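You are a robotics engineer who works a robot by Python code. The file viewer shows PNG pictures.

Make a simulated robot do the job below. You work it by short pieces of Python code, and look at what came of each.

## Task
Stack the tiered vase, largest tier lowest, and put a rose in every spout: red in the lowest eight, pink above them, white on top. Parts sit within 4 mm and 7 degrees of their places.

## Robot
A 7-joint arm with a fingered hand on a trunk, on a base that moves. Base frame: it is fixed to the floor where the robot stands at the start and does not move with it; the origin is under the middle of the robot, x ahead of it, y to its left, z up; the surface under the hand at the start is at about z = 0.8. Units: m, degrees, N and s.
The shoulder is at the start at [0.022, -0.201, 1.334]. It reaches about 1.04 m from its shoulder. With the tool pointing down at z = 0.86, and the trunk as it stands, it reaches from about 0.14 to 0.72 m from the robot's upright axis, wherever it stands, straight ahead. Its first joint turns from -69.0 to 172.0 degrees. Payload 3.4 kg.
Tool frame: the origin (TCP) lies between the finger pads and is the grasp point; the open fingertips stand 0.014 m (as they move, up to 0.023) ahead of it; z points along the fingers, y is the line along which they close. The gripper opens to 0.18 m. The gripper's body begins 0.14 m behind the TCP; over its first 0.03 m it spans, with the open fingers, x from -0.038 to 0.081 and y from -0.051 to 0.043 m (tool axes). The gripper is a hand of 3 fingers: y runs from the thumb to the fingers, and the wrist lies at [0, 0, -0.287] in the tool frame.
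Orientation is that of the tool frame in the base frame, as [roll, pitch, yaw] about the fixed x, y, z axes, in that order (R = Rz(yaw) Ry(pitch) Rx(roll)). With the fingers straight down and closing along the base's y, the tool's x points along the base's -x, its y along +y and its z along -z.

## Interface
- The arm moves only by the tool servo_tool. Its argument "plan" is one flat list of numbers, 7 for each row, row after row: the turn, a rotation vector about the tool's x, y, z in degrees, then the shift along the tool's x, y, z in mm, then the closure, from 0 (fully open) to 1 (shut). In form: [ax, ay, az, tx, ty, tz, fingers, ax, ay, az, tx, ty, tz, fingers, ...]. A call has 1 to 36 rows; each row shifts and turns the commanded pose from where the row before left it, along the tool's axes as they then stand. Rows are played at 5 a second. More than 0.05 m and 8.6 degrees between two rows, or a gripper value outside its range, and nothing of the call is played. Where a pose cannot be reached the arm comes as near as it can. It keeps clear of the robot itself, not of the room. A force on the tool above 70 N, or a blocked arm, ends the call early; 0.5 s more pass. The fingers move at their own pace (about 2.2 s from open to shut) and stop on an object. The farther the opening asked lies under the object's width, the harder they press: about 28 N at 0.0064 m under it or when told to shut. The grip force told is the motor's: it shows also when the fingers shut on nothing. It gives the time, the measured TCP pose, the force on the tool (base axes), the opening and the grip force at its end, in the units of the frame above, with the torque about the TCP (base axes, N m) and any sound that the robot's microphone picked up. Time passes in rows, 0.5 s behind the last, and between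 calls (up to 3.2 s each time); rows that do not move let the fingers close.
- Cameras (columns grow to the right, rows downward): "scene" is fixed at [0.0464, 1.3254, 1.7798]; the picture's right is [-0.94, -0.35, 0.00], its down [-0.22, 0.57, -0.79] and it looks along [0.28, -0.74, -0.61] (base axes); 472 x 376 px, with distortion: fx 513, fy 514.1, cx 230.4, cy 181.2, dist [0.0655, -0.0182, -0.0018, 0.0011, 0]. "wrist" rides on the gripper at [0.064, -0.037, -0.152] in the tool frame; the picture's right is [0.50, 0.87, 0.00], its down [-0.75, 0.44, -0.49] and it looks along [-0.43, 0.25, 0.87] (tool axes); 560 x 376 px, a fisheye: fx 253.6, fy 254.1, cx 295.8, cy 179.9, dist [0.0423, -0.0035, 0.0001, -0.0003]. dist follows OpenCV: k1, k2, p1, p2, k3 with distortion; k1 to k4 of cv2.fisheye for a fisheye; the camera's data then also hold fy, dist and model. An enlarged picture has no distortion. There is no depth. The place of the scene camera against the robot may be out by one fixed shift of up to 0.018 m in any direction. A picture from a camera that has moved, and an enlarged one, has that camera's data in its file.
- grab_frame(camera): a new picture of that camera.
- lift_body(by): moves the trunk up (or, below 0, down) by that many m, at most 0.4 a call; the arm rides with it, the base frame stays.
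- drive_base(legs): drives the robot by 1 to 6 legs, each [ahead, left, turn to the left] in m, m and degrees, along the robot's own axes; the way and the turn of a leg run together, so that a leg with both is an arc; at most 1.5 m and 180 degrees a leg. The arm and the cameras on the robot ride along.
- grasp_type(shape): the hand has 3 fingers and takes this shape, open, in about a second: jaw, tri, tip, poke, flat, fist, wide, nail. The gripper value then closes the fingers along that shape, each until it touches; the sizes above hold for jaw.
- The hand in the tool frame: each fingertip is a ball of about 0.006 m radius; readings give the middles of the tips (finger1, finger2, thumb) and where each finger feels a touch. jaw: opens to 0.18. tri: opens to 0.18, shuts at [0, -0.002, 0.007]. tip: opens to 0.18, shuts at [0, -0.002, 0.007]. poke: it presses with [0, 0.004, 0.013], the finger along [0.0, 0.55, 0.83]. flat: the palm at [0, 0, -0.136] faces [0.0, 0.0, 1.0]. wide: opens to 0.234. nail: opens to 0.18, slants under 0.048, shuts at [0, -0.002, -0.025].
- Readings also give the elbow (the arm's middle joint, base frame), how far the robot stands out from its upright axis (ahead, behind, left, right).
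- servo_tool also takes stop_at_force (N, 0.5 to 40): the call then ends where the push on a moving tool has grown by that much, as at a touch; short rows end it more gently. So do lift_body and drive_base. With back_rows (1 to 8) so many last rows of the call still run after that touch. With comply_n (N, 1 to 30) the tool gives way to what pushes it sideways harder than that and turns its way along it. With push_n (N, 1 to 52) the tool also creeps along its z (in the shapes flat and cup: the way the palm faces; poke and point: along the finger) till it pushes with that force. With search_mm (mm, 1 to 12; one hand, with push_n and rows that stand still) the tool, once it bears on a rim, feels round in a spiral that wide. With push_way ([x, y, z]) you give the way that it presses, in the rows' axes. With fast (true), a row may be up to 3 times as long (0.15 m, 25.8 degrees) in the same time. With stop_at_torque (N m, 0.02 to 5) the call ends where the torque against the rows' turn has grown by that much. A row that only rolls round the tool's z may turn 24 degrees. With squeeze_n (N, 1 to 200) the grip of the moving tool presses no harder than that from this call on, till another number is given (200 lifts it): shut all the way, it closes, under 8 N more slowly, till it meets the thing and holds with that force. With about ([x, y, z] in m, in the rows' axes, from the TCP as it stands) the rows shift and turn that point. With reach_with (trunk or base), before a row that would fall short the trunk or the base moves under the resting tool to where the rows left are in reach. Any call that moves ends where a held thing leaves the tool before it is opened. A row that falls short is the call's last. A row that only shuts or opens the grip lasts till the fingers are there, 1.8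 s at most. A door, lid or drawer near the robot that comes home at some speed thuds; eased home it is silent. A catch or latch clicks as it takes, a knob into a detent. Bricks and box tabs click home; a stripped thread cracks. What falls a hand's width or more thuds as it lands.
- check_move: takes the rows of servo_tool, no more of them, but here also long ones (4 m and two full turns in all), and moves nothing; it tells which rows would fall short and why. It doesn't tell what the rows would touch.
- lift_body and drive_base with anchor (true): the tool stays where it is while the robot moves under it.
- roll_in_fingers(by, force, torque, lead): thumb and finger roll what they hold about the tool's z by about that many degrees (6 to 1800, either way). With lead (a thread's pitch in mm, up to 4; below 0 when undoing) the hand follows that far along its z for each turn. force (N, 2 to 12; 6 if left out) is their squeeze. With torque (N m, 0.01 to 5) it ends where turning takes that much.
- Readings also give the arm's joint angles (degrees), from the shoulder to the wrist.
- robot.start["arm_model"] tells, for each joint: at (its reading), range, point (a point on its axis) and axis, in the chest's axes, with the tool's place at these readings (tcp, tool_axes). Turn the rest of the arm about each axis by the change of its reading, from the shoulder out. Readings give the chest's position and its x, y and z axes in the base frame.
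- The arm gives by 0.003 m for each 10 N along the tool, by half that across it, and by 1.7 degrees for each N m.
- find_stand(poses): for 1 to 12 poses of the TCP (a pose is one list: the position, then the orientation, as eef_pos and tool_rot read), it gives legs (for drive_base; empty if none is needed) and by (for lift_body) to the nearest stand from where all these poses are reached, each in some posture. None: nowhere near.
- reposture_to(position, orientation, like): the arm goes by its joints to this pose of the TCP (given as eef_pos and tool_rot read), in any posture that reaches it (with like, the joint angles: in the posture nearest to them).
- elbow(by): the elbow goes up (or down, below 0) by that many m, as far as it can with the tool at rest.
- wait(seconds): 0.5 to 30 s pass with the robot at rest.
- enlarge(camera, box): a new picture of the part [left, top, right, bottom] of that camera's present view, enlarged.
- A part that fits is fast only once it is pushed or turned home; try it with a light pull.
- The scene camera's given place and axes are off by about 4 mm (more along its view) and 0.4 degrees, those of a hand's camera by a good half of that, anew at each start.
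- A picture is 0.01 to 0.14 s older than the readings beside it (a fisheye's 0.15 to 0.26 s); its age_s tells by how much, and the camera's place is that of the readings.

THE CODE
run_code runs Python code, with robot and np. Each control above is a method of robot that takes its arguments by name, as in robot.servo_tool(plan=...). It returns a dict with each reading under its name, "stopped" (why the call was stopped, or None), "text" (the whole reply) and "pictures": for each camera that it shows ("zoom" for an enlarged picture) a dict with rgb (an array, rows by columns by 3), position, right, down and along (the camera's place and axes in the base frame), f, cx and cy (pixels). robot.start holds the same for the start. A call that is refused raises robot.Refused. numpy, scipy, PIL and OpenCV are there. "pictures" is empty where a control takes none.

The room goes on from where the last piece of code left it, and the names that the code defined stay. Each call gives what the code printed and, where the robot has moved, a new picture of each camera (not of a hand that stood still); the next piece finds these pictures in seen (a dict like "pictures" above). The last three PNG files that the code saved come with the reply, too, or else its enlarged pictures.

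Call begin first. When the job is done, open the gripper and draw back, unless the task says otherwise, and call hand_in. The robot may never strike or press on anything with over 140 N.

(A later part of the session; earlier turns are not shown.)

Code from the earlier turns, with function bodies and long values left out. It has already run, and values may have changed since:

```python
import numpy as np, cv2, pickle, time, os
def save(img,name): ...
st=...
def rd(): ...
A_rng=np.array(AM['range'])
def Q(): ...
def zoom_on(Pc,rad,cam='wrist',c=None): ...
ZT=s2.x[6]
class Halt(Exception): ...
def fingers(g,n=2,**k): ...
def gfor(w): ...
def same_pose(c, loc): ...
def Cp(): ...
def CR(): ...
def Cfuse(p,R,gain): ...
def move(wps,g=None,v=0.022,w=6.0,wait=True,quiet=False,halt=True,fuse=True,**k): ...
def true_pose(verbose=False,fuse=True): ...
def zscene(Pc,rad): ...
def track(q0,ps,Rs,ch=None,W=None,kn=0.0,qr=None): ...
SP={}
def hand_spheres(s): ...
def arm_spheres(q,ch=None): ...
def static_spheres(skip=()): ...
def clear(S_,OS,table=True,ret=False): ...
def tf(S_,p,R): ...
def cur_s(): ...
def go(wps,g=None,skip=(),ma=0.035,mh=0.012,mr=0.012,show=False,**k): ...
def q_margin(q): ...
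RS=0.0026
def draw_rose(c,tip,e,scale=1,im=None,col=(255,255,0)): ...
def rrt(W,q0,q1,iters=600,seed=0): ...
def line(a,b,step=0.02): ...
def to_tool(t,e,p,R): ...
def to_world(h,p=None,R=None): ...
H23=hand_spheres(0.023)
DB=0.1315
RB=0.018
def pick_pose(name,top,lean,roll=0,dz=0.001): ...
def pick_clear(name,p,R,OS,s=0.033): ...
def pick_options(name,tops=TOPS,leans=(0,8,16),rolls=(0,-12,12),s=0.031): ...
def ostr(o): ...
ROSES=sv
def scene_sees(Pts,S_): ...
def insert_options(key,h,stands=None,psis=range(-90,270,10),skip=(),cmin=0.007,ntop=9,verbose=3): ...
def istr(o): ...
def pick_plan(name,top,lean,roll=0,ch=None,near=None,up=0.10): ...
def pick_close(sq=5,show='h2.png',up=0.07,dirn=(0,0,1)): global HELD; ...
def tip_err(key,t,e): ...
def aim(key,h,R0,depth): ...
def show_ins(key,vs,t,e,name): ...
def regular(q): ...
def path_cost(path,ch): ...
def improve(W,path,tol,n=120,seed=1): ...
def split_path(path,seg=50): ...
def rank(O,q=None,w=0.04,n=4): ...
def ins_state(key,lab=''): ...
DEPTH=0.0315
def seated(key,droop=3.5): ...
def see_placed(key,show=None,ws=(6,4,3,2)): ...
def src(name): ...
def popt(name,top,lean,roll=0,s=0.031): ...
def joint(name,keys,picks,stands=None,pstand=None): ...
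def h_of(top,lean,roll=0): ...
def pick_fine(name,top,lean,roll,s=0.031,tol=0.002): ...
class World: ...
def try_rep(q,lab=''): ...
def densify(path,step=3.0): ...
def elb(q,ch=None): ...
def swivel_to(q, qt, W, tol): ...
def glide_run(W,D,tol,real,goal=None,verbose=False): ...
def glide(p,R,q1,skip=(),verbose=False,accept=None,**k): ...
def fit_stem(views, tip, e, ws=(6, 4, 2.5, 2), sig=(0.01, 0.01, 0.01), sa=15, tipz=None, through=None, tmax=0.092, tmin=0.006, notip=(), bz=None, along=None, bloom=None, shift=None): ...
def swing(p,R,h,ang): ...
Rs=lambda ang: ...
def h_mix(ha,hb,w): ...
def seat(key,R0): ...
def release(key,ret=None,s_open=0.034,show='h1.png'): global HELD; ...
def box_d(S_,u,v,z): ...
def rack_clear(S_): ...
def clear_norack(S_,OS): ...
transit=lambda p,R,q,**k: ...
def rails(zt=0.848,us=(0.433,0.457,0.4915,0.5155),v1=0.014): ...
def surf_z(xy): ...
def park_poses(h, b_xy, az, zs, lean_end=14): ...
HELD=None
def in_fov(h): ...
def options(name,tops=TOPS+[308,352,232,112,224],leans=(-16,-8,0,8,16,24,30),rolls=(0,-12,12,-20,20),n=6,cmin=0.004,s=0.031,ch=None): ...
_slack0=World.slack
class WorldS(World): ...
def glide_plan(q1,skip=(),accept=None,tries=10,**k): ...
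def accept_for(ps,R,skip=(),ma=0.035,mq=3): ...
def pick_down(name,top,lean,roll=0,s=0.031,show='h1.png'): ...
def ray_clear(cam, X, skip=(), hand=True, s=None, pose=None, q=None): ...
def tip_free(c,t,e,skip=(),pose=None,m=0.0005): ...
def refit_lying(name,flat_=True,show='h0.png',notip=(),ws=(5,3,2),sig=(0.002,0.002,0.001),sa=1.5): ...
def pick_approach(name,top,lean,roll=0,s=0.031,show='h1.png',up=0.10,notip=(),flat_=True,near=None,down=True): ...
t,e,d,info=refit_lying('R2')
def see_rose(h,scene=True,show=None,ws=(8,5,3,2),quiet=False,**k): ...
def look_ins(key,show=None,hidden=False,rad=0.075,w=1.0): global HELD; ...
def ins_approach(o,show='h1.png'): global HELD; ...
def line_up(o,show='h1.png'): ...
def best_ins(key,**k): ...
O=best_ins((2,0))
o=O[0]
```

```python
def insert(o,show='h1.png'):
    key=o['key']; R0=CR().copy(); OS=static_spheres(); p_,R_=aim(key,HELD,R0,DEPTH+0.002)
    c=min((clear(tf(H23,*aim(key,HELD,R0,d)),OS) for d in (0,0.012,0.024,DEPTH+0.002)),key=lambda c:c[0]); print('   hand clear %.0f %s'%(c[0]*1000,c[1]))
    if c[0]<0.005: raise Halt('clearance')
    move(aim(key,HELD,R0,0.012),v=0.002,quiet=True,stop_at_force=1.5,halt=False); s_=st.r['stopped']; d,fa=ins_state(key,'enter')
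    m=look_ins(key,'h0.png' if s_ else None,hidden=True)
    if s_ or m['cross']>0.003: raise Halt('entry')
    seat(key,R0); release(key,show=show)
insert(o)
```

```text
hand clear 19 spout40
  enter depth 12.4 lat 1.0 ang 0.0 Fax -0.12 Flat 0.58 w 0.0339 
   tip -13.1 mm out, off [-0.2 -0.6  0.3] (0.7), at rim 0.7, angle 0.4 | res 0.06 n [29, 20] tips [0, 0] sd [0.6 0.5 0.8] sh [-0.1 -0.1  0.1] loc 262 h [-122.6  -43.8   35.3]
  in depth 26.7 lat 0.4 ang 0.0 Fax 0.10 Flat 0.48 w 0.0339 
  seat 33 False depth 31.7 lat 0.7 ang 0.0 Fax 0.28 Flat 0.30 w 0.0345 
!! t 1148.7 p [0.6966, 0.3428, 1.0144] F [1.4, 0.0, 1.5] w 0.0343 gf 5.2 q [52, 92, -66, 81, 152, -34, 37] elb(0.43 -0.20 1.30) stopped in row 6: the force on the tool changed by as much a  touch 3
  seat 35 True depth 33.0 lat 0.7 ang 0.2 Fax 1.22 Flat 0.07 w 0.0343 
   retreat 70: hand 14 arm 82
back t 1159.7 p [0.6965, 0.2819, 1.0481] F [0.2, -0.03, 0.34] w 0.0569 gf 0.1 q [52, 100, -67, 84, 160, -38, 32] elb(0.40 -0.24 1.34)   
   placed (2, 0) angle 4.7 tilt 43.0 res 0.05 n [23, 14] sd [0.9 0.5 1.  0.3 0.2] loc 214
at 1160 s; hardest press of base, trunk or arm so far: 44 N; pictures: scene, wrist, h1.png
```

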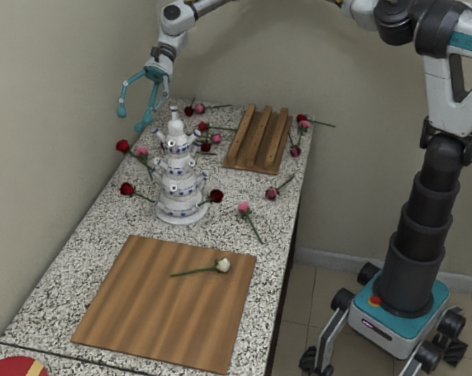

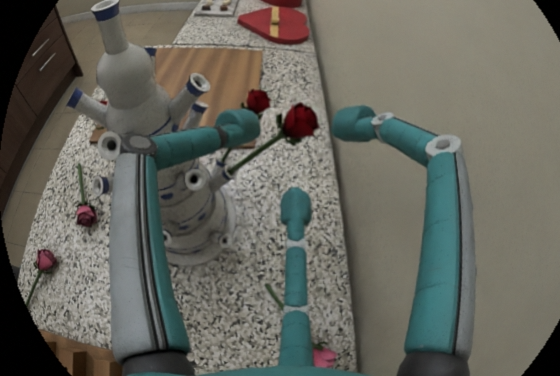

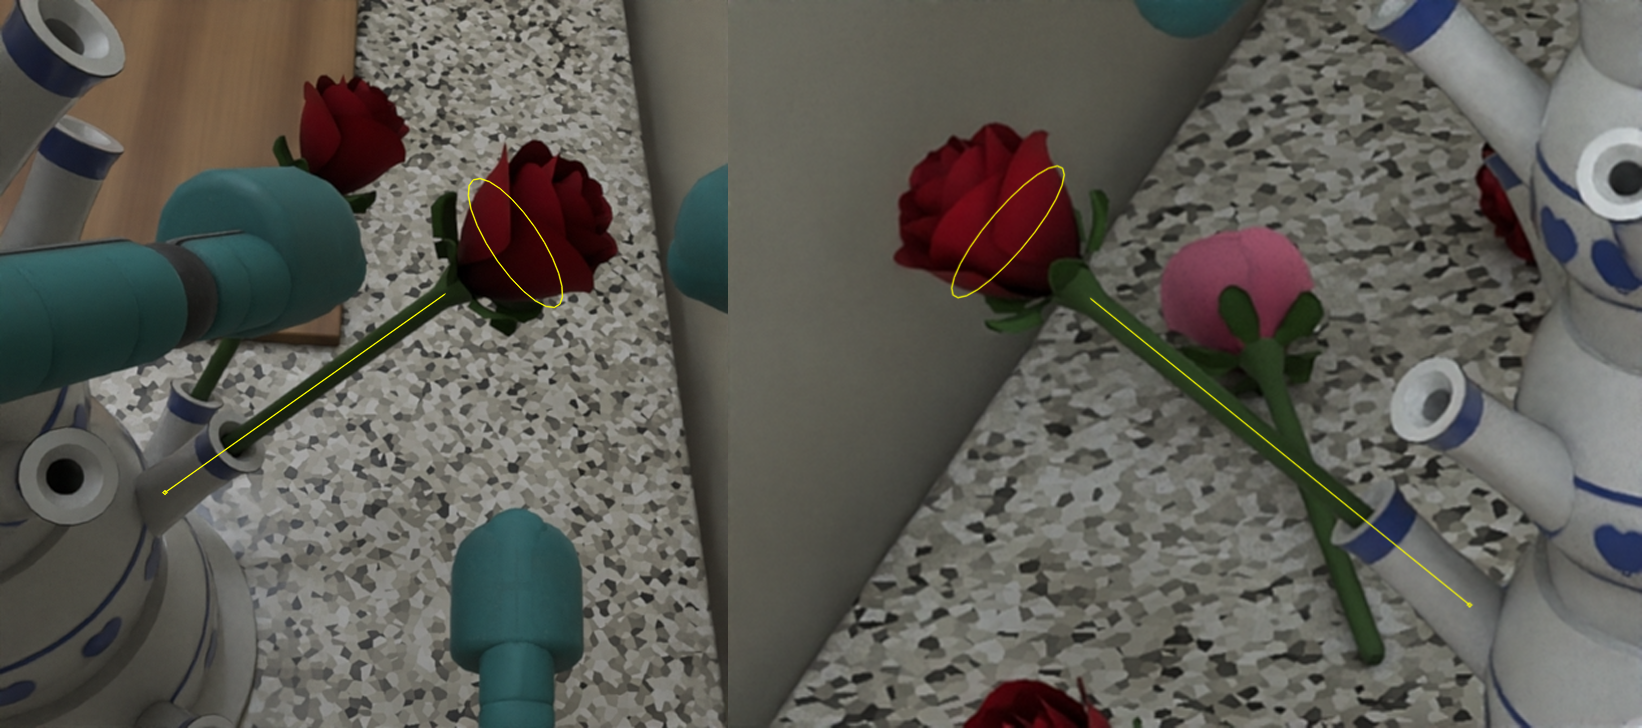

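```python
OP={n:options(n,n=4,cmin=0.002) for n in ['R4','R3','R5']}
J=joint('R4',[(1,3),(1,2),(2,3)],[(x['top'],x['lean'],x['roll']) for x in OP['R4'][:3]])
```

```text
R4 31 top 288 lean 16 roll 12: 12 R5 (low 5 own 10 vis 10) fov 223 | posture 13 arm 50 q [-33, 102, -51, 40, -2, 80, -48]
   R4 30 top 298 lean 16 roll 12: 13 R5 (low 5 own 6 vis 11) fov 232 | posture 10 arm 45 q [75, 96, -96, 53, 118, -88, 156]
   R4 30 top 12 lean 8 roll 12: 11 R5 (low 5 own 8 vis 9) fov 237 | posture 20 arm 71 q [32, 107, -71, 71, 135, -67, 82]
   R4 29 top 278 lean 16 roll 12: 12 R5 (low 4 own 14 vis 7) fov 211 | posture 13 arm 50 q [-33, 102, -51, 40, -2, 80, -38]
   R3 25 top 88 lean 30 roll 0: 7 P3 (low 4 own 6 vis 12) fov 80 | posture 20 arm 142 q [-28, 114, -31, 86, 100, -56, -39]
   R3 25 top 208 lean 30 roll 0: 7 P3 (low 4 own 6 vis 11) fov 74 | posture 18 arm 68 q [-33, 75, 37, 65, -130, 97, -9]
   R3 22 top 88 lean 24 roll 0: 6 P3 (low 5 own 3 vis 13) fov 78 | posture 18 arm 126 q [-14, 111, -40, 85, 102, -56, -45]
   R3 22 top 208 lean 24 roll 0: 6 P3 (low 5 own 3 vis 13) fov 72 | posture 18 arm 70 q [-29, 116, -46, 64, -46, 49, -16]
   R5 25 top 12 lean -8 roll -12: 8 P2 (low 5 own 8 vis 5) fov 254 | posture 22 arm 79 q [17, 125, -71, 123, 92, -18, 42]
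   R5 25 top 12 lean -16 roll 0: 8 R1 (low 6 own 7 vis 5) fov 269 | posture 19 arm 64 q [26, 117, -67, 100, 133, -44, 3]
   R5 24 top 12 lean -8 roll 0: 7 P2 (low 9 own 7 vis 6) fov 256 | posture 23 arm 70 q [25, 116, -64, 107, 115, -46, 21]
   R5 24 top 12 lean -16 roll -12: 8 P4 (low 4 own 8 vis 4) fov 268 | posture 19 arm 62 q [23, 124, -74, 115, 128, -20, 4]
R4 top 288 lean 16 roll 12: 12 R5 (low 5 own 10 vis 10) | posture 13 arm 50 q [-33, 102, -51, 40, -2, 80, -48]
    39 (1, 3) stand None psi 170 score 43: hand 32 spout23, posture 21 arm 99, scene 6, q [6, 108, -59, 82, -111, -36, 63]
    36 (1, 2) stand None psi 200 score 42: hand 43 spout22, posture 19 arm 63, scene 28, q [-27, 13, -7, 125, -79, -83, -77]
    34 (2, 3) stand None psi 200 score 39: hand 37 spout32, posture 21 arm 77, scene -12, q [15, 113, -91, 120, -63, -78, 7]
   (3s)
R4 top 298 lean 16 roll 12: 13 R5 (low 5 own 6 vis 11) | posture 10 arm 45 q [75, 96, -96, 53, 118, -88, 156]
    39 (1, 3) stand None psi 140 score 43: hand 25 spout33, posture 22 arm 55, scene 6, q [29, 109, -71, 108, 3, -21, -58]
    34 (1, 2) stand None psi 200 score 42: hand 45 spout22, posture 19 arm 63, scene 28, q [-27, 13, -7, 125, -79, -83, -87]
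    34 (2, 3) stand None psi 190 score 39: hand 35 spout32, posture 22 arm 70, scene -12, q [18, 115, -90, 127, -51, -74, -9]
   (3s)
R4 top 12 lean 8 roll 12: 11 R5 (low 5 own 8 vis 9) | posture 20 arm 71 q [32, 107, -71, 71, 135, -67, 82]
    39 (1, 3) stand None psi 160 score 42: hand 26 spout33, posture 18 arm 56, scene 6, q [36, 108, -74, 111, 142, 25, 78]
    30 (1, 2) stand None psi 180 score 37: hand 34 spout32, posture 11 arm 144, scene 28, q [-11, 0, 0, 138, 97, 95, -8]
    32 (2, 3) stand None psi 190 score 37: hand 34 spout43, posture 17 arm 93, scene -12, q [-18, 113, -64, 128, -42, -96, -78]
   (3s)
at 1160 s; hardest press of base, trunk or arm so far: 44 N; pictures: none, as the robot has not moved
```

```python
pick_approach('R4',12,8,12,flat_=False)
```

```text
plan 0: 1 legs 10 steps worst -6 []
glide(7s) t 1166.3 p [0.6865, -0.1047, 0.9236] F [0.04, 0.19, 0.14] w 0.0497 gf 0.2 q [27, 108, -70, 72, 138, -64, 80] elb(0.39 -0.24 1.40)   
   refit: bloom shift [-1.6 -0.7 -0.2] no tip in () {'res': 0.05, 'n': [29, 29], 'tips': [1, 1], 'sd': array([1. , 0.3, 0.5, 0.2, 0.2]), 'wid': 5.4, 'sh': array([ 9.6,  0.9, -0.6])} loc 195
   clear 10 R5 low 5 own 8
err [-1.8  2.3  1.2] [0.1 0.2 0. ] t 1173.8 p [0.6669, -0.0903, 0.8248] F [-0.03, -0.49, 0.4] w 0.0497 gf 0.1 q [25, 100, -75, 71, 138, -54, 79] elb(0.41 -0.23 1.35)   
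   off by [-0.1  1.3  1.3] loc 100
at 1176 s; hardest press of base, trunk or arm so far: 44 N; pictures: scene, wrist, h0.png, h1.png
```

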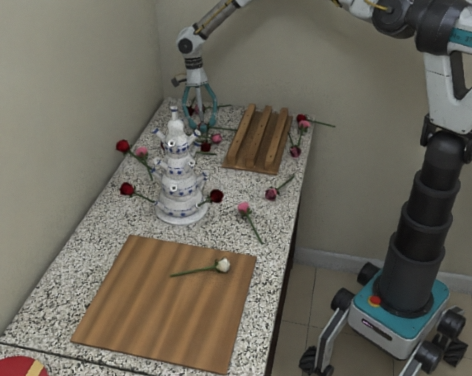

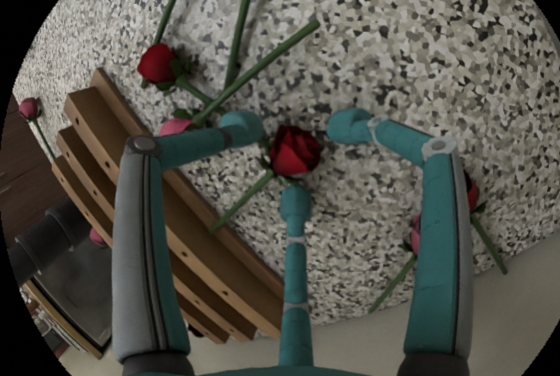

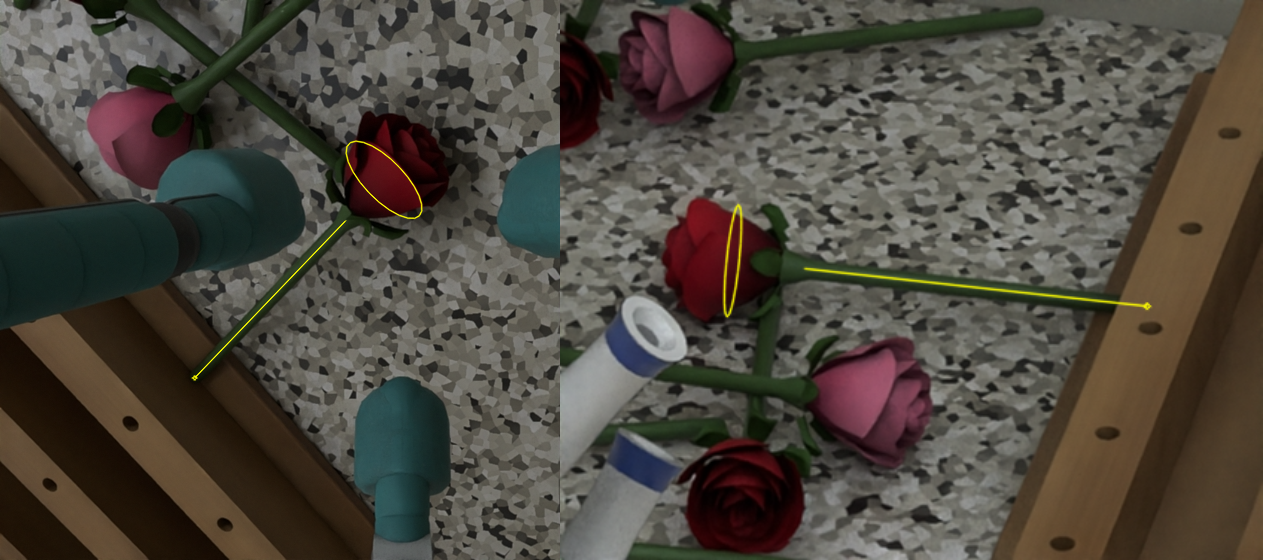

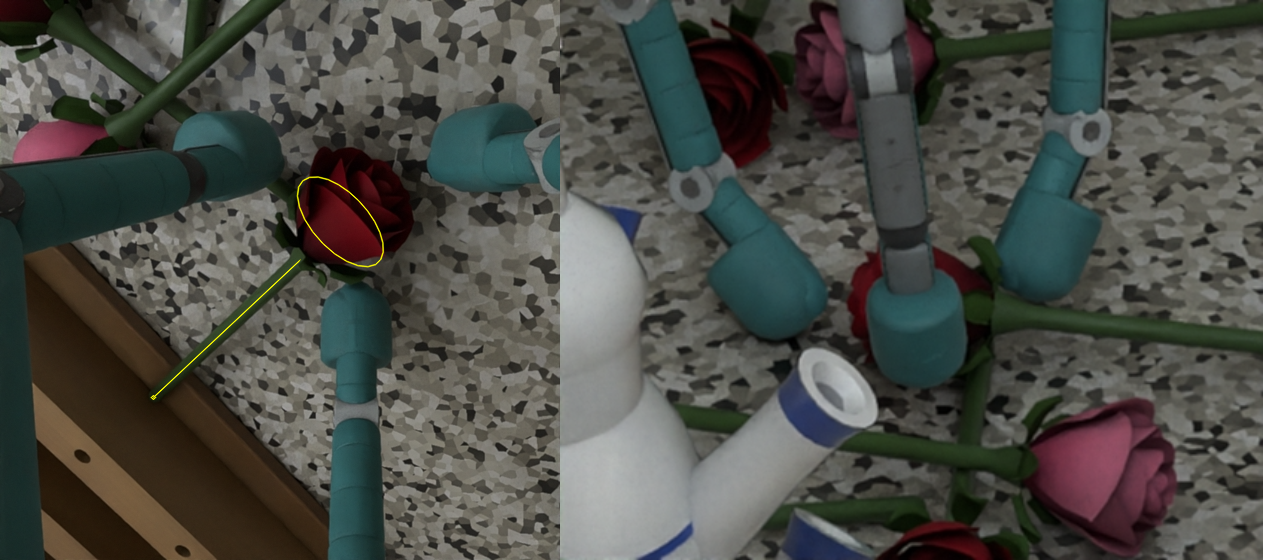

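```python
def ray_clear(cam,X,skip=(),hand=True,s=None,pose=None,q=None):
    d=X-cam; L=np.linalg.norm(d); d=d/L; ts=np.arange(max(0.035,L-0.9),L-0.012,0.003); S_=np.c_[cam+ts[:,None]*d,np.zeros(len(ts))]
    D=clear(S_,static_spheres(skip),table=False,ret=True); c=min(D['obj'].min(),D['vase'].min()-0.001,D['rack'].min()-0.001)
    if hand:
        p,R=pose if pose is not None else (Cp(),CR()); H=tf(hand_spheres(cur_s() if s is None else s),p,R)
        H=H[:39] if np.linalg.norm(cam-p)<0.3 else np.vstack([H,arm_spheres(Q() if q is None else q)])
        c=min(c,(np.linalg.norm(S_[:,None,:3]-H[None,:,:3],axis=2)-H[None,:,3]).min())
    return c
pick_close(dirn=-CR()[:,2],up=0.09)
O=best_ins((1,3)); o=O[0]
m=ins_approach(o)
```

```text
closed t 1179.2 p [0.6657, -0.0891, 0.8269] F [-0.15, 0.21, -0.15] w 0.0344 gf 5.0 q [25, 100, -75, 71, 138, -55, 80] elb(0.41 -0.23 1.35)   touch 3
lifted t 1185.8 p [0.6822, -0.1043, 0.9126] F [-0.04, 0.4, 0.03] w 0.0347 gf 4.9 q [27, 107, -71, 72, 138, -64, 80] elb(0.39 -0.24 1.39)   touch 3
   rose in hand: tip [-125.6  -29.7   33.9] bloom [ 0.  -1.5  7.1] res 0.05 n [32, 26] tips [1, 1] sd [0.4 0.2 0.4] sh [-0.1 -0.2  0.2] loc 163
    41 (1, 3) stand None psi 160 score 43: hand 27 spout33, posture 21 arm 63, scene 6, q [32, 108, -72, 110, 140, 26, 80]
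    39 (1, 3) stand None psi 180 score 43: hand 35 spout33, posture 20 arm 98, scene 6, q [-35, 110, -41, 96, 102, 67, 124]
    38 (1, 3) stand None psi 190 score 43: hand 39 spout33, posture 21 arm 48, scene 6, q [-24, 46, 48, 81, 129, -47, 37]
     plan 0: 2 legs 27 steps worst -8 []
glide(19s) t 1195.8 p [0.7319, 0.2058, 1.0094] F [0.26, 0.1, -0.09] w 0.034 gf 4.4 q [27, 108, -70, 111, 137, 29, 84] elb(0.39 -0.24 1.40)   touch 3
   rose in hand: tip [-125.2  -31.4   33.9] bloom [ 0.3 -2.8  7. ] res 0.05 n [32, 31] tips [1, 0] sd [0.2 0.4 0.7] sh [-0.1 -0.1  0. ] loc 199
   tip 15.5 mm out, off [ 0.3 -1.3 -0.8] (1.6), at rim 1.7, angle 0.3 | res 0.05 n [33, 19] tips [1, 0] sd [0.2 0.4 0.7] sh [ 0.2  0.2 -0.1] loc 195 h [-125.9  -28.5   35.2]
   tip 6.9 mm out, off [-0.9 -0.9  0.3] (1.3), at rim 1.4, angle 0.6 | res 0.04 n [33, 22] tips [1, 1] sd [0.2 0.3 0.4] sh [ 0.   0.1 -0. ] loc 223 h [-126.3  -30.1   34.2]
at 1202 s; hardest press of base, trunk or arm so far: 44 N; pictures: scene, wrist, h2.png, h1.png
```

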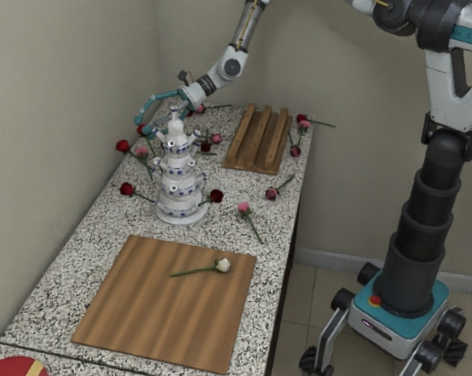

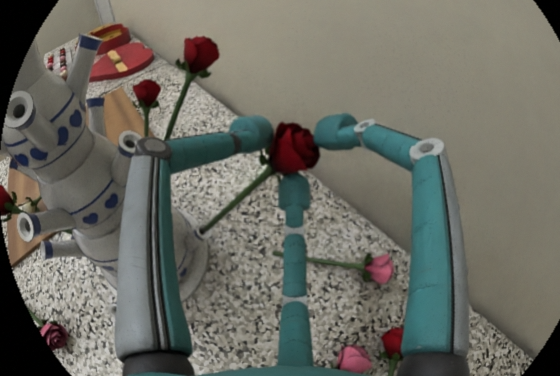

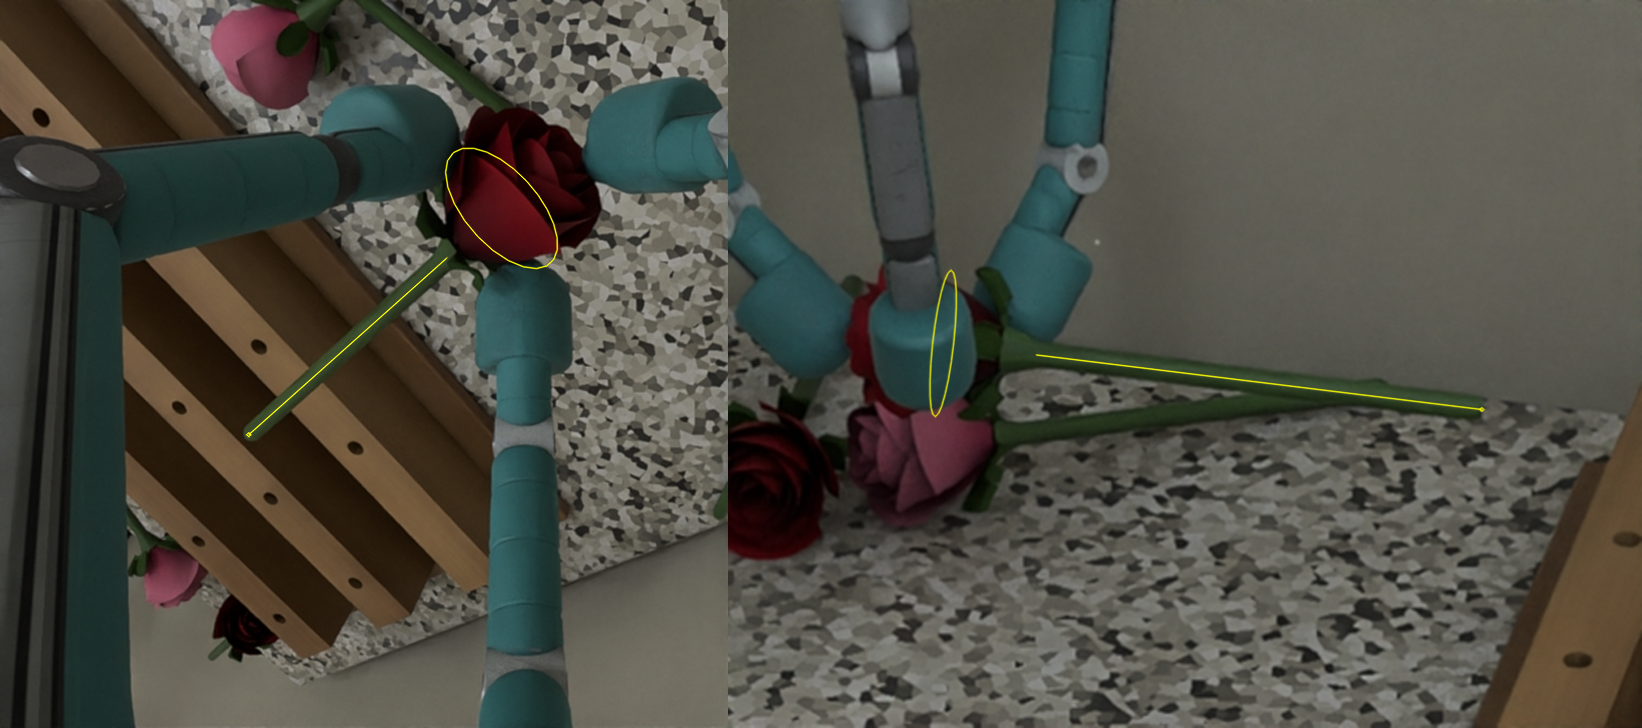

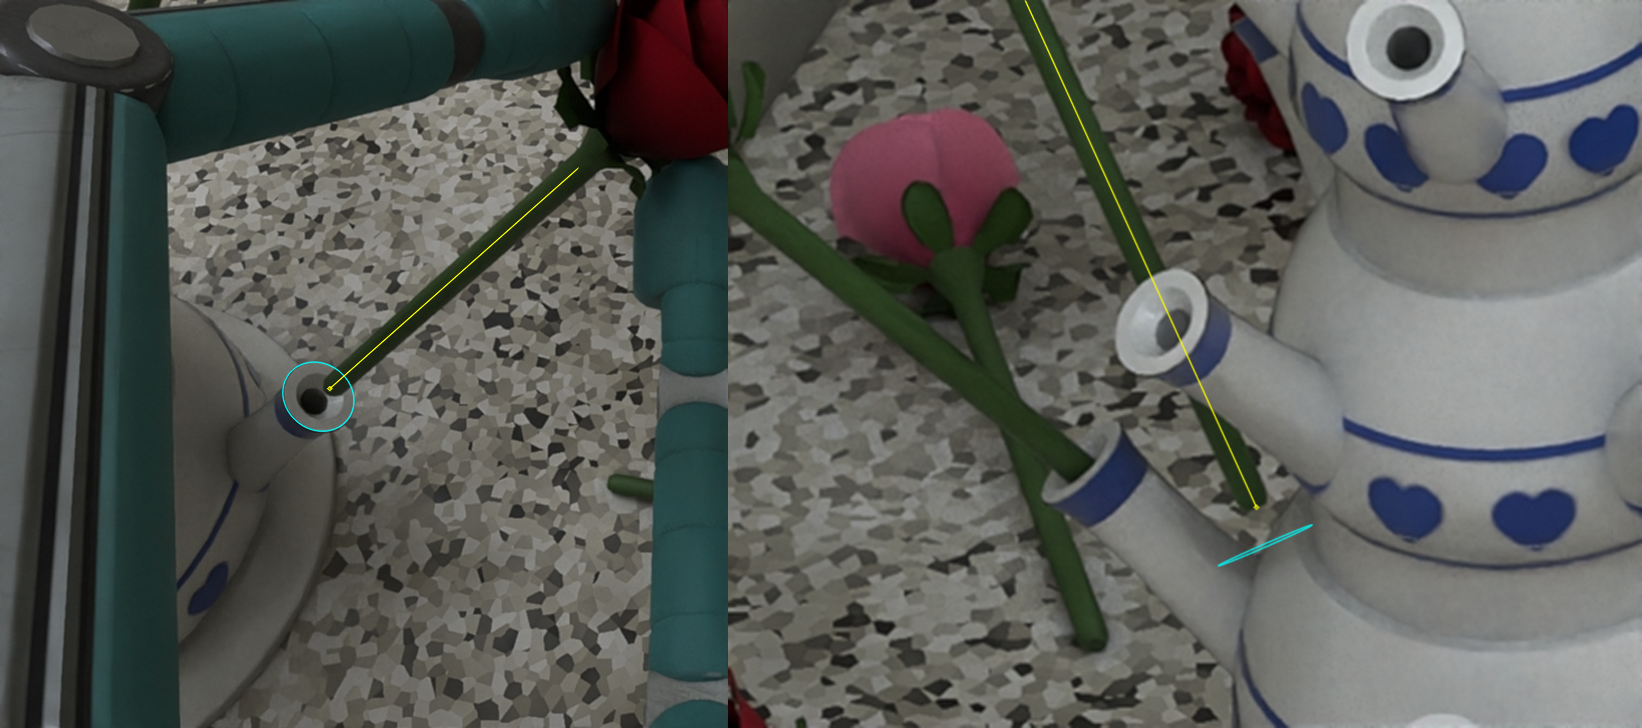

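```python
_save0=save
def save(im,name):
    if name is None: return
    im=np.asarray(im)
    if im.shape[1]>1150: im=cv2.resize(im,(1150,int(im.shape[0]*1150/im.shape[1])),interpolation=cv2.INTER_AREA)
    _save0(im,name)
insert(o)
OP={n:options(n,n=3,cmin=0.002) for n in ['R3','R5','P4','P3']}
```

```text
hand clear 35 spout33
  enter depth 12.5 lat 1.7 ang 0.4 Fax -0.27 Flat 0.36 w 0.0346 
   tip -11.1 mm out, off [0.  0.9 0.3] (1.0), at rim 1.0, angle 0.1 | res 0.05 n [29, 21] tips [0, 0] sd [0.7 0.4 0.8] sh [-0.1 -0.1  0. ] loc 221 h [-126.1  -29.9   34.1]
  in depth 26.4 lat 2.3 ang 0.4 Fax -0.25 Flat 0.24 w 0.0346 
  seat 33 False depth 32.8 lat 0.8 ang 0.4 Fax 0.34 Flat 0.75 w 0.0340 
!! t 1214.4 p [0.6897, 0.2286, 0.9485] F [1.1, -0.6, 0.8] w 0.0335 gf 5.6 q [25, 101, -71, 113, 140, 37, 77] elb(0.41 -0.22 1.36) stopped in row 5: the force on the tool changed by as much a  touch 3
  seat 35 True depth 32.3 lat 1.9 ang 0.3 Fax 0.86 Flat 0.49 w 0.0341 
   retreat 70: hand 28 arm 73
back t 1226.1 p [0.6498, 0.1798, 0.9734] F [-0.05, 0.02, 0.19] w 0.0553 gf 0.1 q [24, 109, -76, 123, 135, 44, 82] elb(0.39 -0.24 1.41)   
   placed (1, 3) angle 4.7 tilt 43.0 res 0.05 n [23, 17] sd [0.8 0.5 1.  0.2 0.2] loc 234
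   R3 25 top 88 lean 30 roll 0: 7 P3 (low 4 own 6 vis 12) fov 80 | posture 17 arm 142 q [-29, 111, -29, 85, 97, -58, -38]
   R3 25 top 208 lean 30 roll 0: 7 P3 (low 4 own 6 vis 11) fov 74 | posture 20 arm 65 q [-41, 80, 34, 63, -122, 90, -6]
   R3 22 top 88 lean 24 roll 0: 6 P3 (low 5 own 3 vis 13) fov 78 | posture 21 arm 134 q [-29, 115, -35, 83, 111, -48, -48]
   R5 25 top 12 lean -8 roll -12: 8 P2 (low 5 own 8 vis 5) fov 254 | posture 23 arm 81 q [14, 124, -71, 122, 89, -16, 45]
   R5 25 top 12 lean -16 roll 0: 8 R1 (low 6 own 7 vis 5) fov 269 | posture 25 arm 78 q [19, 116, -65, 99, 137, -41, 0]
   R5 24 top 12 lean -8 roll 0: 7 P2 (low 9 own 7 vis 6) fov 256 | posture 24 arm 74 q [23, 115, -63, 106, 115, -44, 21]
   P4 20 top 232 lean 24 roll -12: 3 rack (low 4 own 5 vis 3) fov 122 | posture 20 arm 127 q [74, 18, 103, 120, -46, -95, -34]
   P4 20 top 224 lean 24 roll 0: 5 rack (low 4 own 3 vis 7) fov 104 | posture 23 arm 83 q [16, 124, -69, 122, -125, 30, -30]
   P4 19 top 112 lean 16 roll -12: 5 R5 (low 5 own 3 vis 24) fov 24 | posture 9 arm 43 q [26, 128, -99, 118, -11, 0, -42]
   P3 none of 0 []
at 1226 s; hardest press of base, trunk or arm so far: 44 N; pictures: scene, wrist, h1.png
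```

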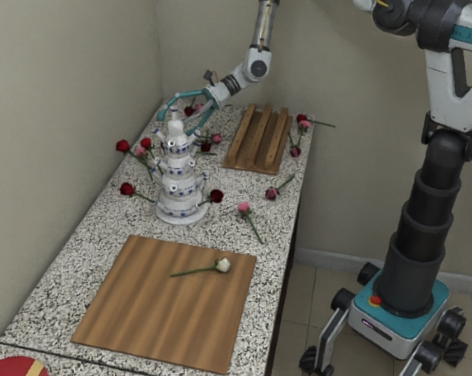

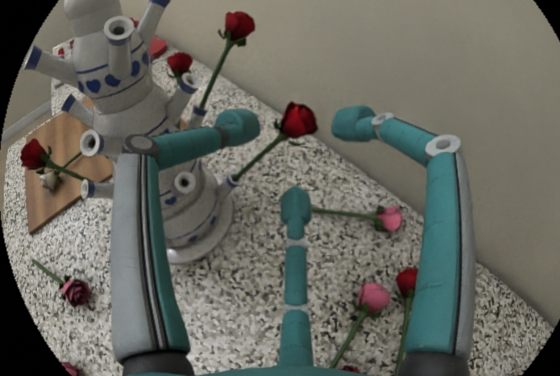

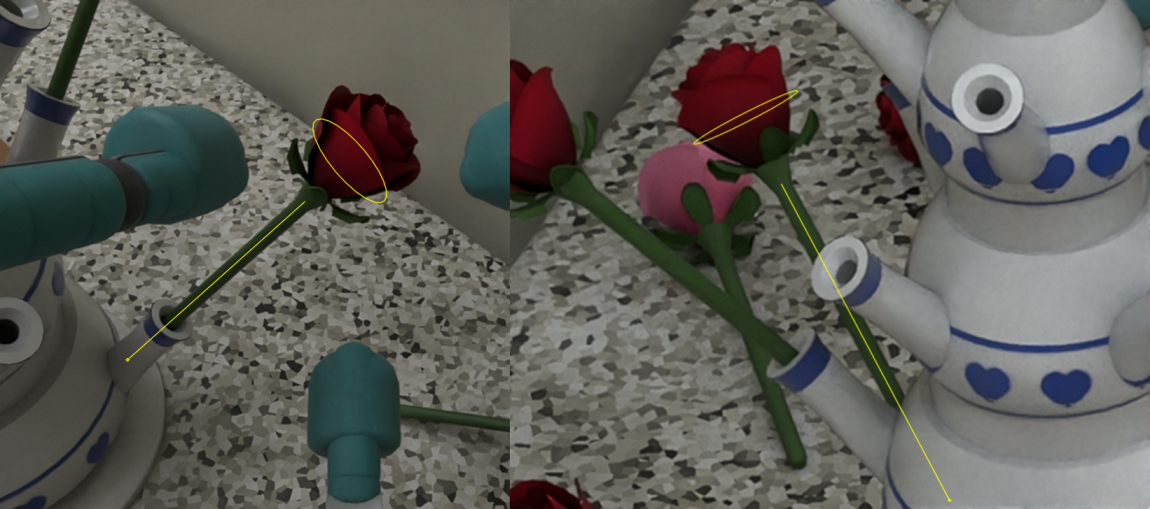

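```python
J=joint('R3',[(1,2),(2,1),(2,2),(2,3)],[(88,30,0)])
p,R=pick_pose('R3',88,30,0); b=pick_plan('R3',88,30,0); fingers(gfor(2*(0.031-0.006)))
glide(p-R[:,2]*0.10,R,b[2],accept=accept_for(line(p-R[:,2]*0.1,p),R,('R3',)))
fR3=refit_lying('R3',show='h0.png',ws=(8,5,3,2)); fP3=refit_lying('P3',show='h1.png',ws=(8,5,3,2))
```

```text
R3 top 88 lean 30 roll 0: 7 P3 (low 4 own 6 vis 12) | posture 17 arm 142 q [-29, 111, -29, 85, 97, -58, -38]
    40 (1, 2) stand None psi 40 score 43: hand 45 spout23, posture 20 arm 125, scene 28, q [-16, 127, -52, 98, 6, 61, -23]
    34 (2, 1) stand None psi 60 score 39: hand 32 spout41, posture 23 arm 146, scene -10, q [73, 58, -68, 105, 58, -92, 28]
    39 (2, 2) stand None psi 60 score 42: hand 32 spout42, posture 18 arm 118, scene 37, q [7, 125, -20, 131, 131, -40, -91]
    35 (2, 3) stand None psi 220 score 39: hand 50 spout43, posture 22 arm 69, scene -12, q [18, 118, -90, 123, 92, 64, 26]
   (4s)
     plan 0: 2 legs 29 steps worst -4 []
glide(16s) t 1238.0 p [0.7398, -0.1099, 0.9115] F [0.13, 0.01, 0.0] w 0.0493 gf 0.0 q [-27, 112, -32, 86, 97, -56, -37] elb(0.44 -0.14 1.41)   
   refit: bloom shift [ 1.4 -2.9 -0.8] no tip in (1,) {'res': 0.05, 'n': [29, 3], 'tips': [1, 0], 'sd': array([0.3, 0.5, 0.5, 0.2, 0.3]), 'wid': 5.2, 'sh': array([0.5, 0.1, 0.2])} loc 202
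   refit: bloom shift [-1.6 -1.3 -0.1] no tip in () {'res': 0.05, 'n': [27, 29], 'tips': [0, 1], 'sd': array([0.5, 0.6, 0.5, 0.3, 0.2]), 'wid': 5.5, 'sh': array([-0.1, -0. , -0.1])} loc 204
at 1238 s; hardest press of base, trunk or arm so far: 44 N; pictures: scene, wrist, h0.png, h1.png
```

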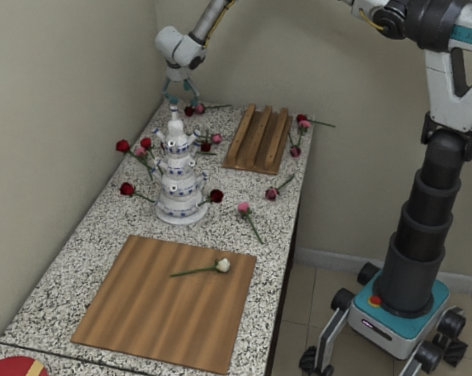

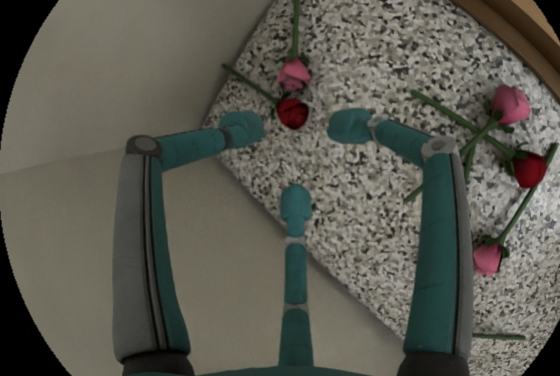

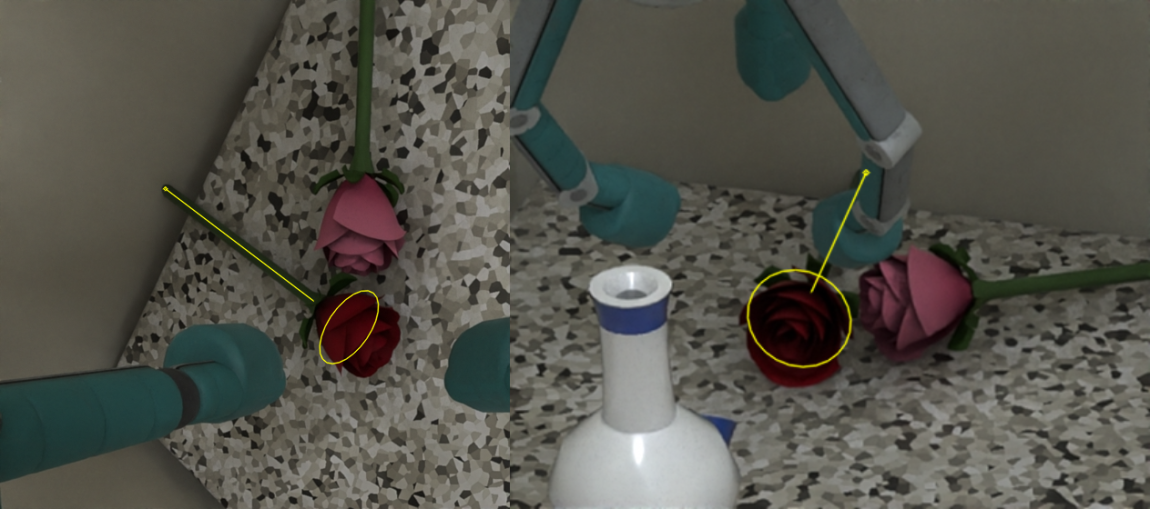

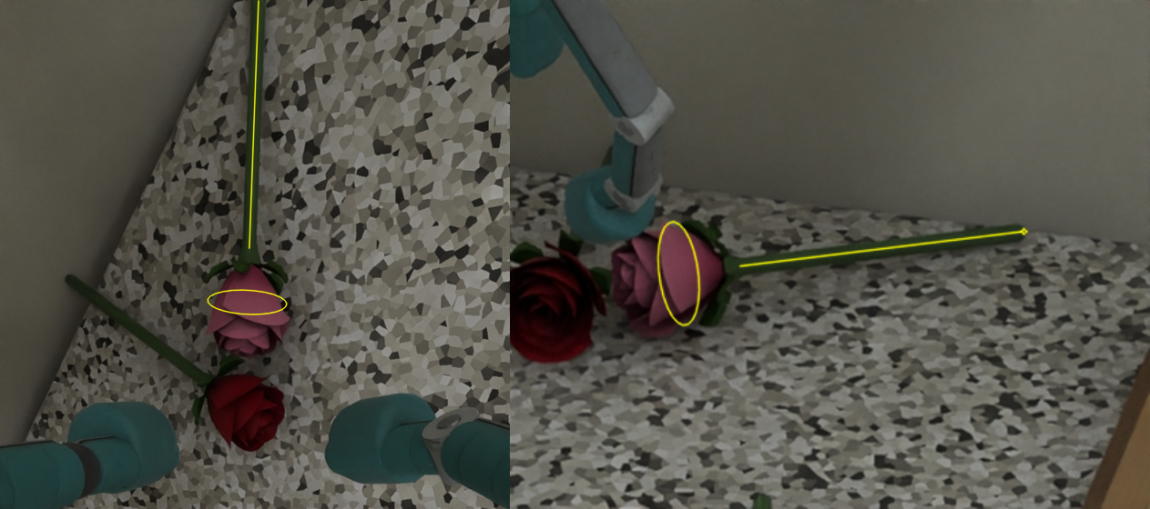

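```python
ROSES['R3'].update(tip=fR3[0],e=fR3[1]); ROSES['P3'].update(tip=fP3[0],e=fP3[1])
L=pick_options('R3',tops=[82,85,88,91,94],leans=(24,27,30),rolls=(-6,0,6))
for x in L[:4]: print(ostr(x))
pick_down('R3',88,30,0)
```

```text
top 88 lean 27 roll 0: 8 P3 (low 4 own 5 vis 13)
top 88 lean 24 roll 0: 8 P3 (low 4 own 3 vis 13)
top 85 lean 27 roll 0: 7 P3 (low 3 own 5 vis 12)
top 91 lean 30 roll 0: 6 P3 (low 3 own 6 vis 13)
   clear 8 P3 low 3 own 6
err [1.3 3.  0.9] [-0.  -0.2  0. ] t 1246.9 p [0.7513, -0.165, 0.8244] F [-0.38, 0.32, 0.32] w 0.0493 gf 0.0 q [-40, 97, -17, 75, 86, -56, -40] elb(0.44 -0.18 1.33)   
   off by [ 0.1 -0.8  0. ] loc 101
at 1250 s; hardest press of base, trunk or arm so far: 44 N; pictures: scene, wrist, h1.png
```

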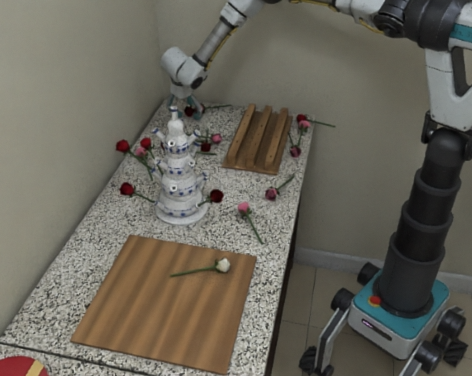

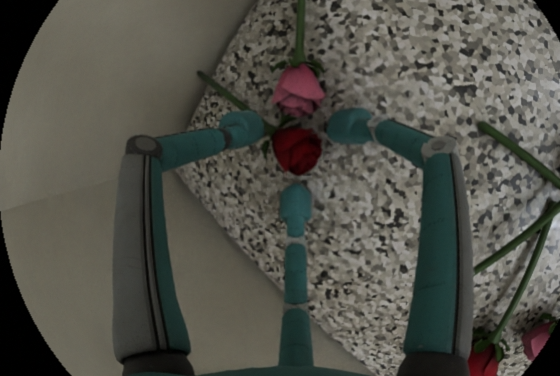

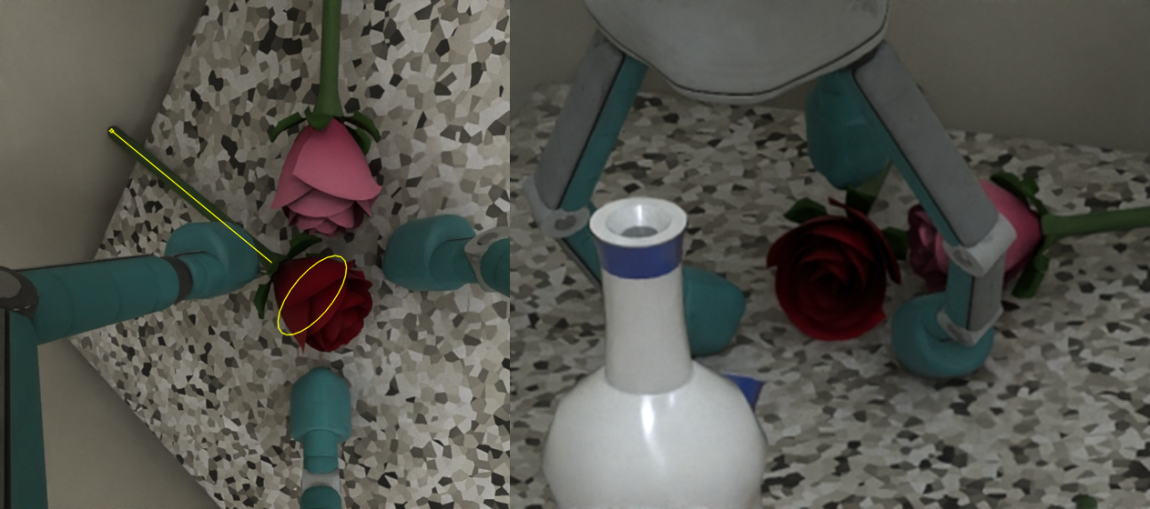

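```python
pick_close(dirn=-CR()[:,2],up=0.09,show=None)
O=best_ins((2,1)); o=O[0]
m=ins_approach(o)
```

```text
closed t 1254.2 p [0.7522, -0.1615, 0.8253] F [-0.43, 0.78, -0.07] w 0.0374 gf 5.0 q [-40, 96, -15, 75, 85, -58, -40] elb(0.43 -0.18 1.32)   touch 3
lifted t 1262.6 p [0.7416, -0.1196, 0.9035] F [0.09, 0.36, -0.2] w 0.0376 gf 4.9 q [-28, 110, -31, 85, 96, -56, -38] elb(0.44 -0.14 1.41)   touch 3
   rose in hand: tip [  -0.8 -105.2   83.7] bloom [0.1 0.7 5.7] res 0.05 n [26, 0] tips [1, 0] sd [0.6 1.  1.1] sh [0. 0. 0.] loc 160
    36 (2, 1) stand None psi 120 score 42: hand 29 spout41, posture 19 arm 110, scene 15, q [101, 35, -116, 33, 135, -96, -63]
    34 (2, 1) stand None psi 60 score 39: hand 31 spout41, posture 24 arm 146, scene -9, q [72, 59, -68, 106, 58, -91, 27]
    34 (2, 1) stand None psi 0 score 40: hand 38 rose@11, posture 16 arm 144, scene 4, q [39, -4, -9, 74, -61, -99, 23]
     plan 2: 3 legs 60 steps worst 0 ['rrt', 'rrt']
glide(59s) t 1290.1 p [0.5201, 0.4962, 1.0752] F [-0.11, 0.24, 0.22] w 0.0367 gf 5.4 q [105, 34, -128, 35, 145, -92, -64] elb(0.41 0.16 1.39)   touch 3
   rose in hand: tip [  -1.6 -107.    89.4] bloom [-0.  -2.9  9.1] res 0.04 n [26, 7] tips [1, 1] sd [0.2 0.3 1.1] sh [-0.5  0.2 -0.6] loc 326
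   tip 12.4 mm out, off [-2.3 -1.4  0.6] (2.8), at rim 2.8, angle 0.5 | res 0.04 n [27, 8] tips [1, 0] sd [0.2 0.2 0.9] sh [ 0.   0.1 -0. ] loc 297 h [  -2.9 -107.1   89.5]
   tip 4.7 mm out, off [-0.1 -2.   1.5] (2.5), at rim 2.6, angle 1.1 | res 0.07 n [27, 2] tips [1, 0] sd [0.2 0.2 1.2] sh [ 0.1  0.1 -0.1] loc 291 h [   0.2 -108.3   88.4]
   tip 5.8 mm out, off [ 1.4 -1.7  1.6] (2.7), at rim 2.8, angle 1.4 | res 0.05 n [27, 2] tips [1, 0] sd [0.2 0.2 1.1] sh [-0. -0.  0.] loc 312 h [  -2.2 -110.4   85.9]
   tip 4.4 mm out, off [-2.4  1.2 -1.5] (3.0), at rim 3.1, angle 1.4 | res 0.07 n [28, 6] tips [1, 1] sd [0.2 0.3 0.6] sh [-0.1 -0.2  0.2] loc 302 h [  -2.1 -106.2   88.9]
at 1300 s; hardest press of base, trunk or arm so far: 44 N; pictures: scene, wrist, h1.png
```

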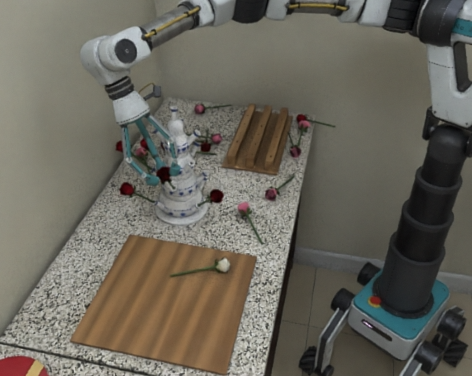

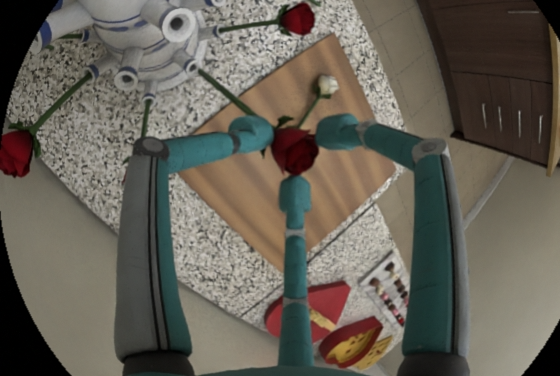

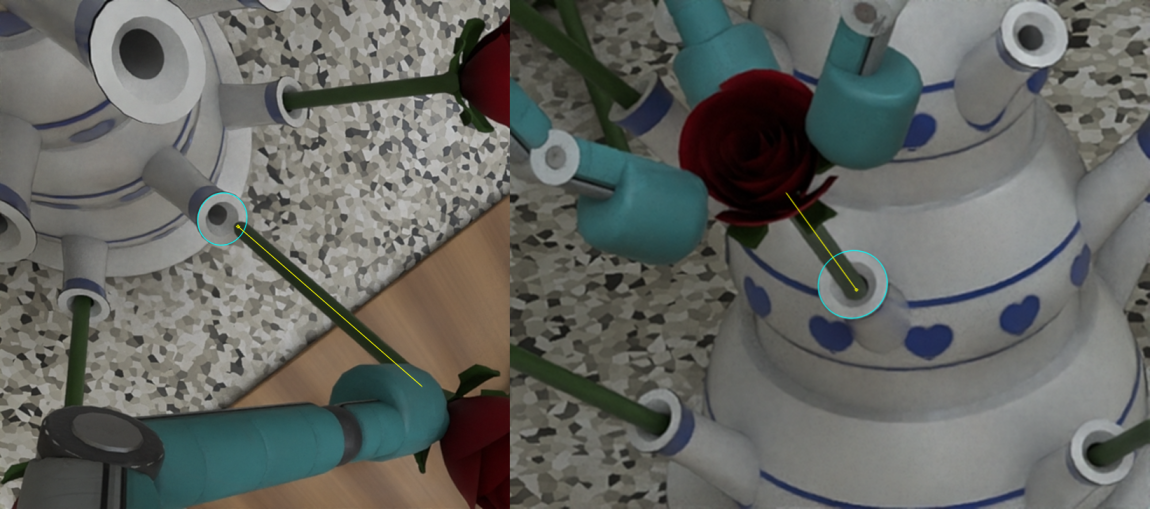

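```python
move(aim(o['key'],HELD,CR(),-0.004),v=0.002,quiet=True,stop_at_force=1.5)
insert(o)
```

```text
hand clear 30 spout41
  enter depth 12.7 lat 1.3 ang 0.2 Fax -0.16 Flat 0.57 w 0.0384 
   tip -13.6 mm out, off [-0.4 -0.3  0.2] (0.5), at rim 0.6, angle 0.2 | res 0.05 n [23, 7] tips [0, 0] sd [0.4 0.9 0.9] sh [-0.1 -0.1  0.1] loc 289 h [  -2.8 -108.3   87.3]
  in depth 26.3 lat 0.4 ang 0.1 Fax 0.05 Flat 0.43 w 0.0365 
!! t 1311.6 p [0.5293, 0.4489, 1.0213] F [-0.3, 0.5, 1.7] w 0.0363 gf 5.2 q [99, 47, -114, 51, 130, -88, -59] elb(0.44 0.09 1.36) stopped in row 9: the force on the tool changed by as much a  touch 3
  seat 33 True depth 30.8 lat 1.2 ang 0.1 Fax 0.28 Flat 0.17 w 0.0363 
   retreat 70: hand 27 arm 114
back t 1321.9 p [0.5621, 0.4465, 1.085] F [-0.14, -0.06, 0.17] w 0.0573 gf 0.0 q [101, 42, -109, 37, 128, -98, -64] elb(0.44 0.12 1.38)   
   placed (2, 1) angle 8.5 tilt 47.0 res 0.02 n [22, 4] sd [0.7 1.1 1.3 0.3 1.5] loc 276
at 1322 s; hardest press of base, trunk or arm so far: 44 N; pictures: scene, wrist, h1.png
```

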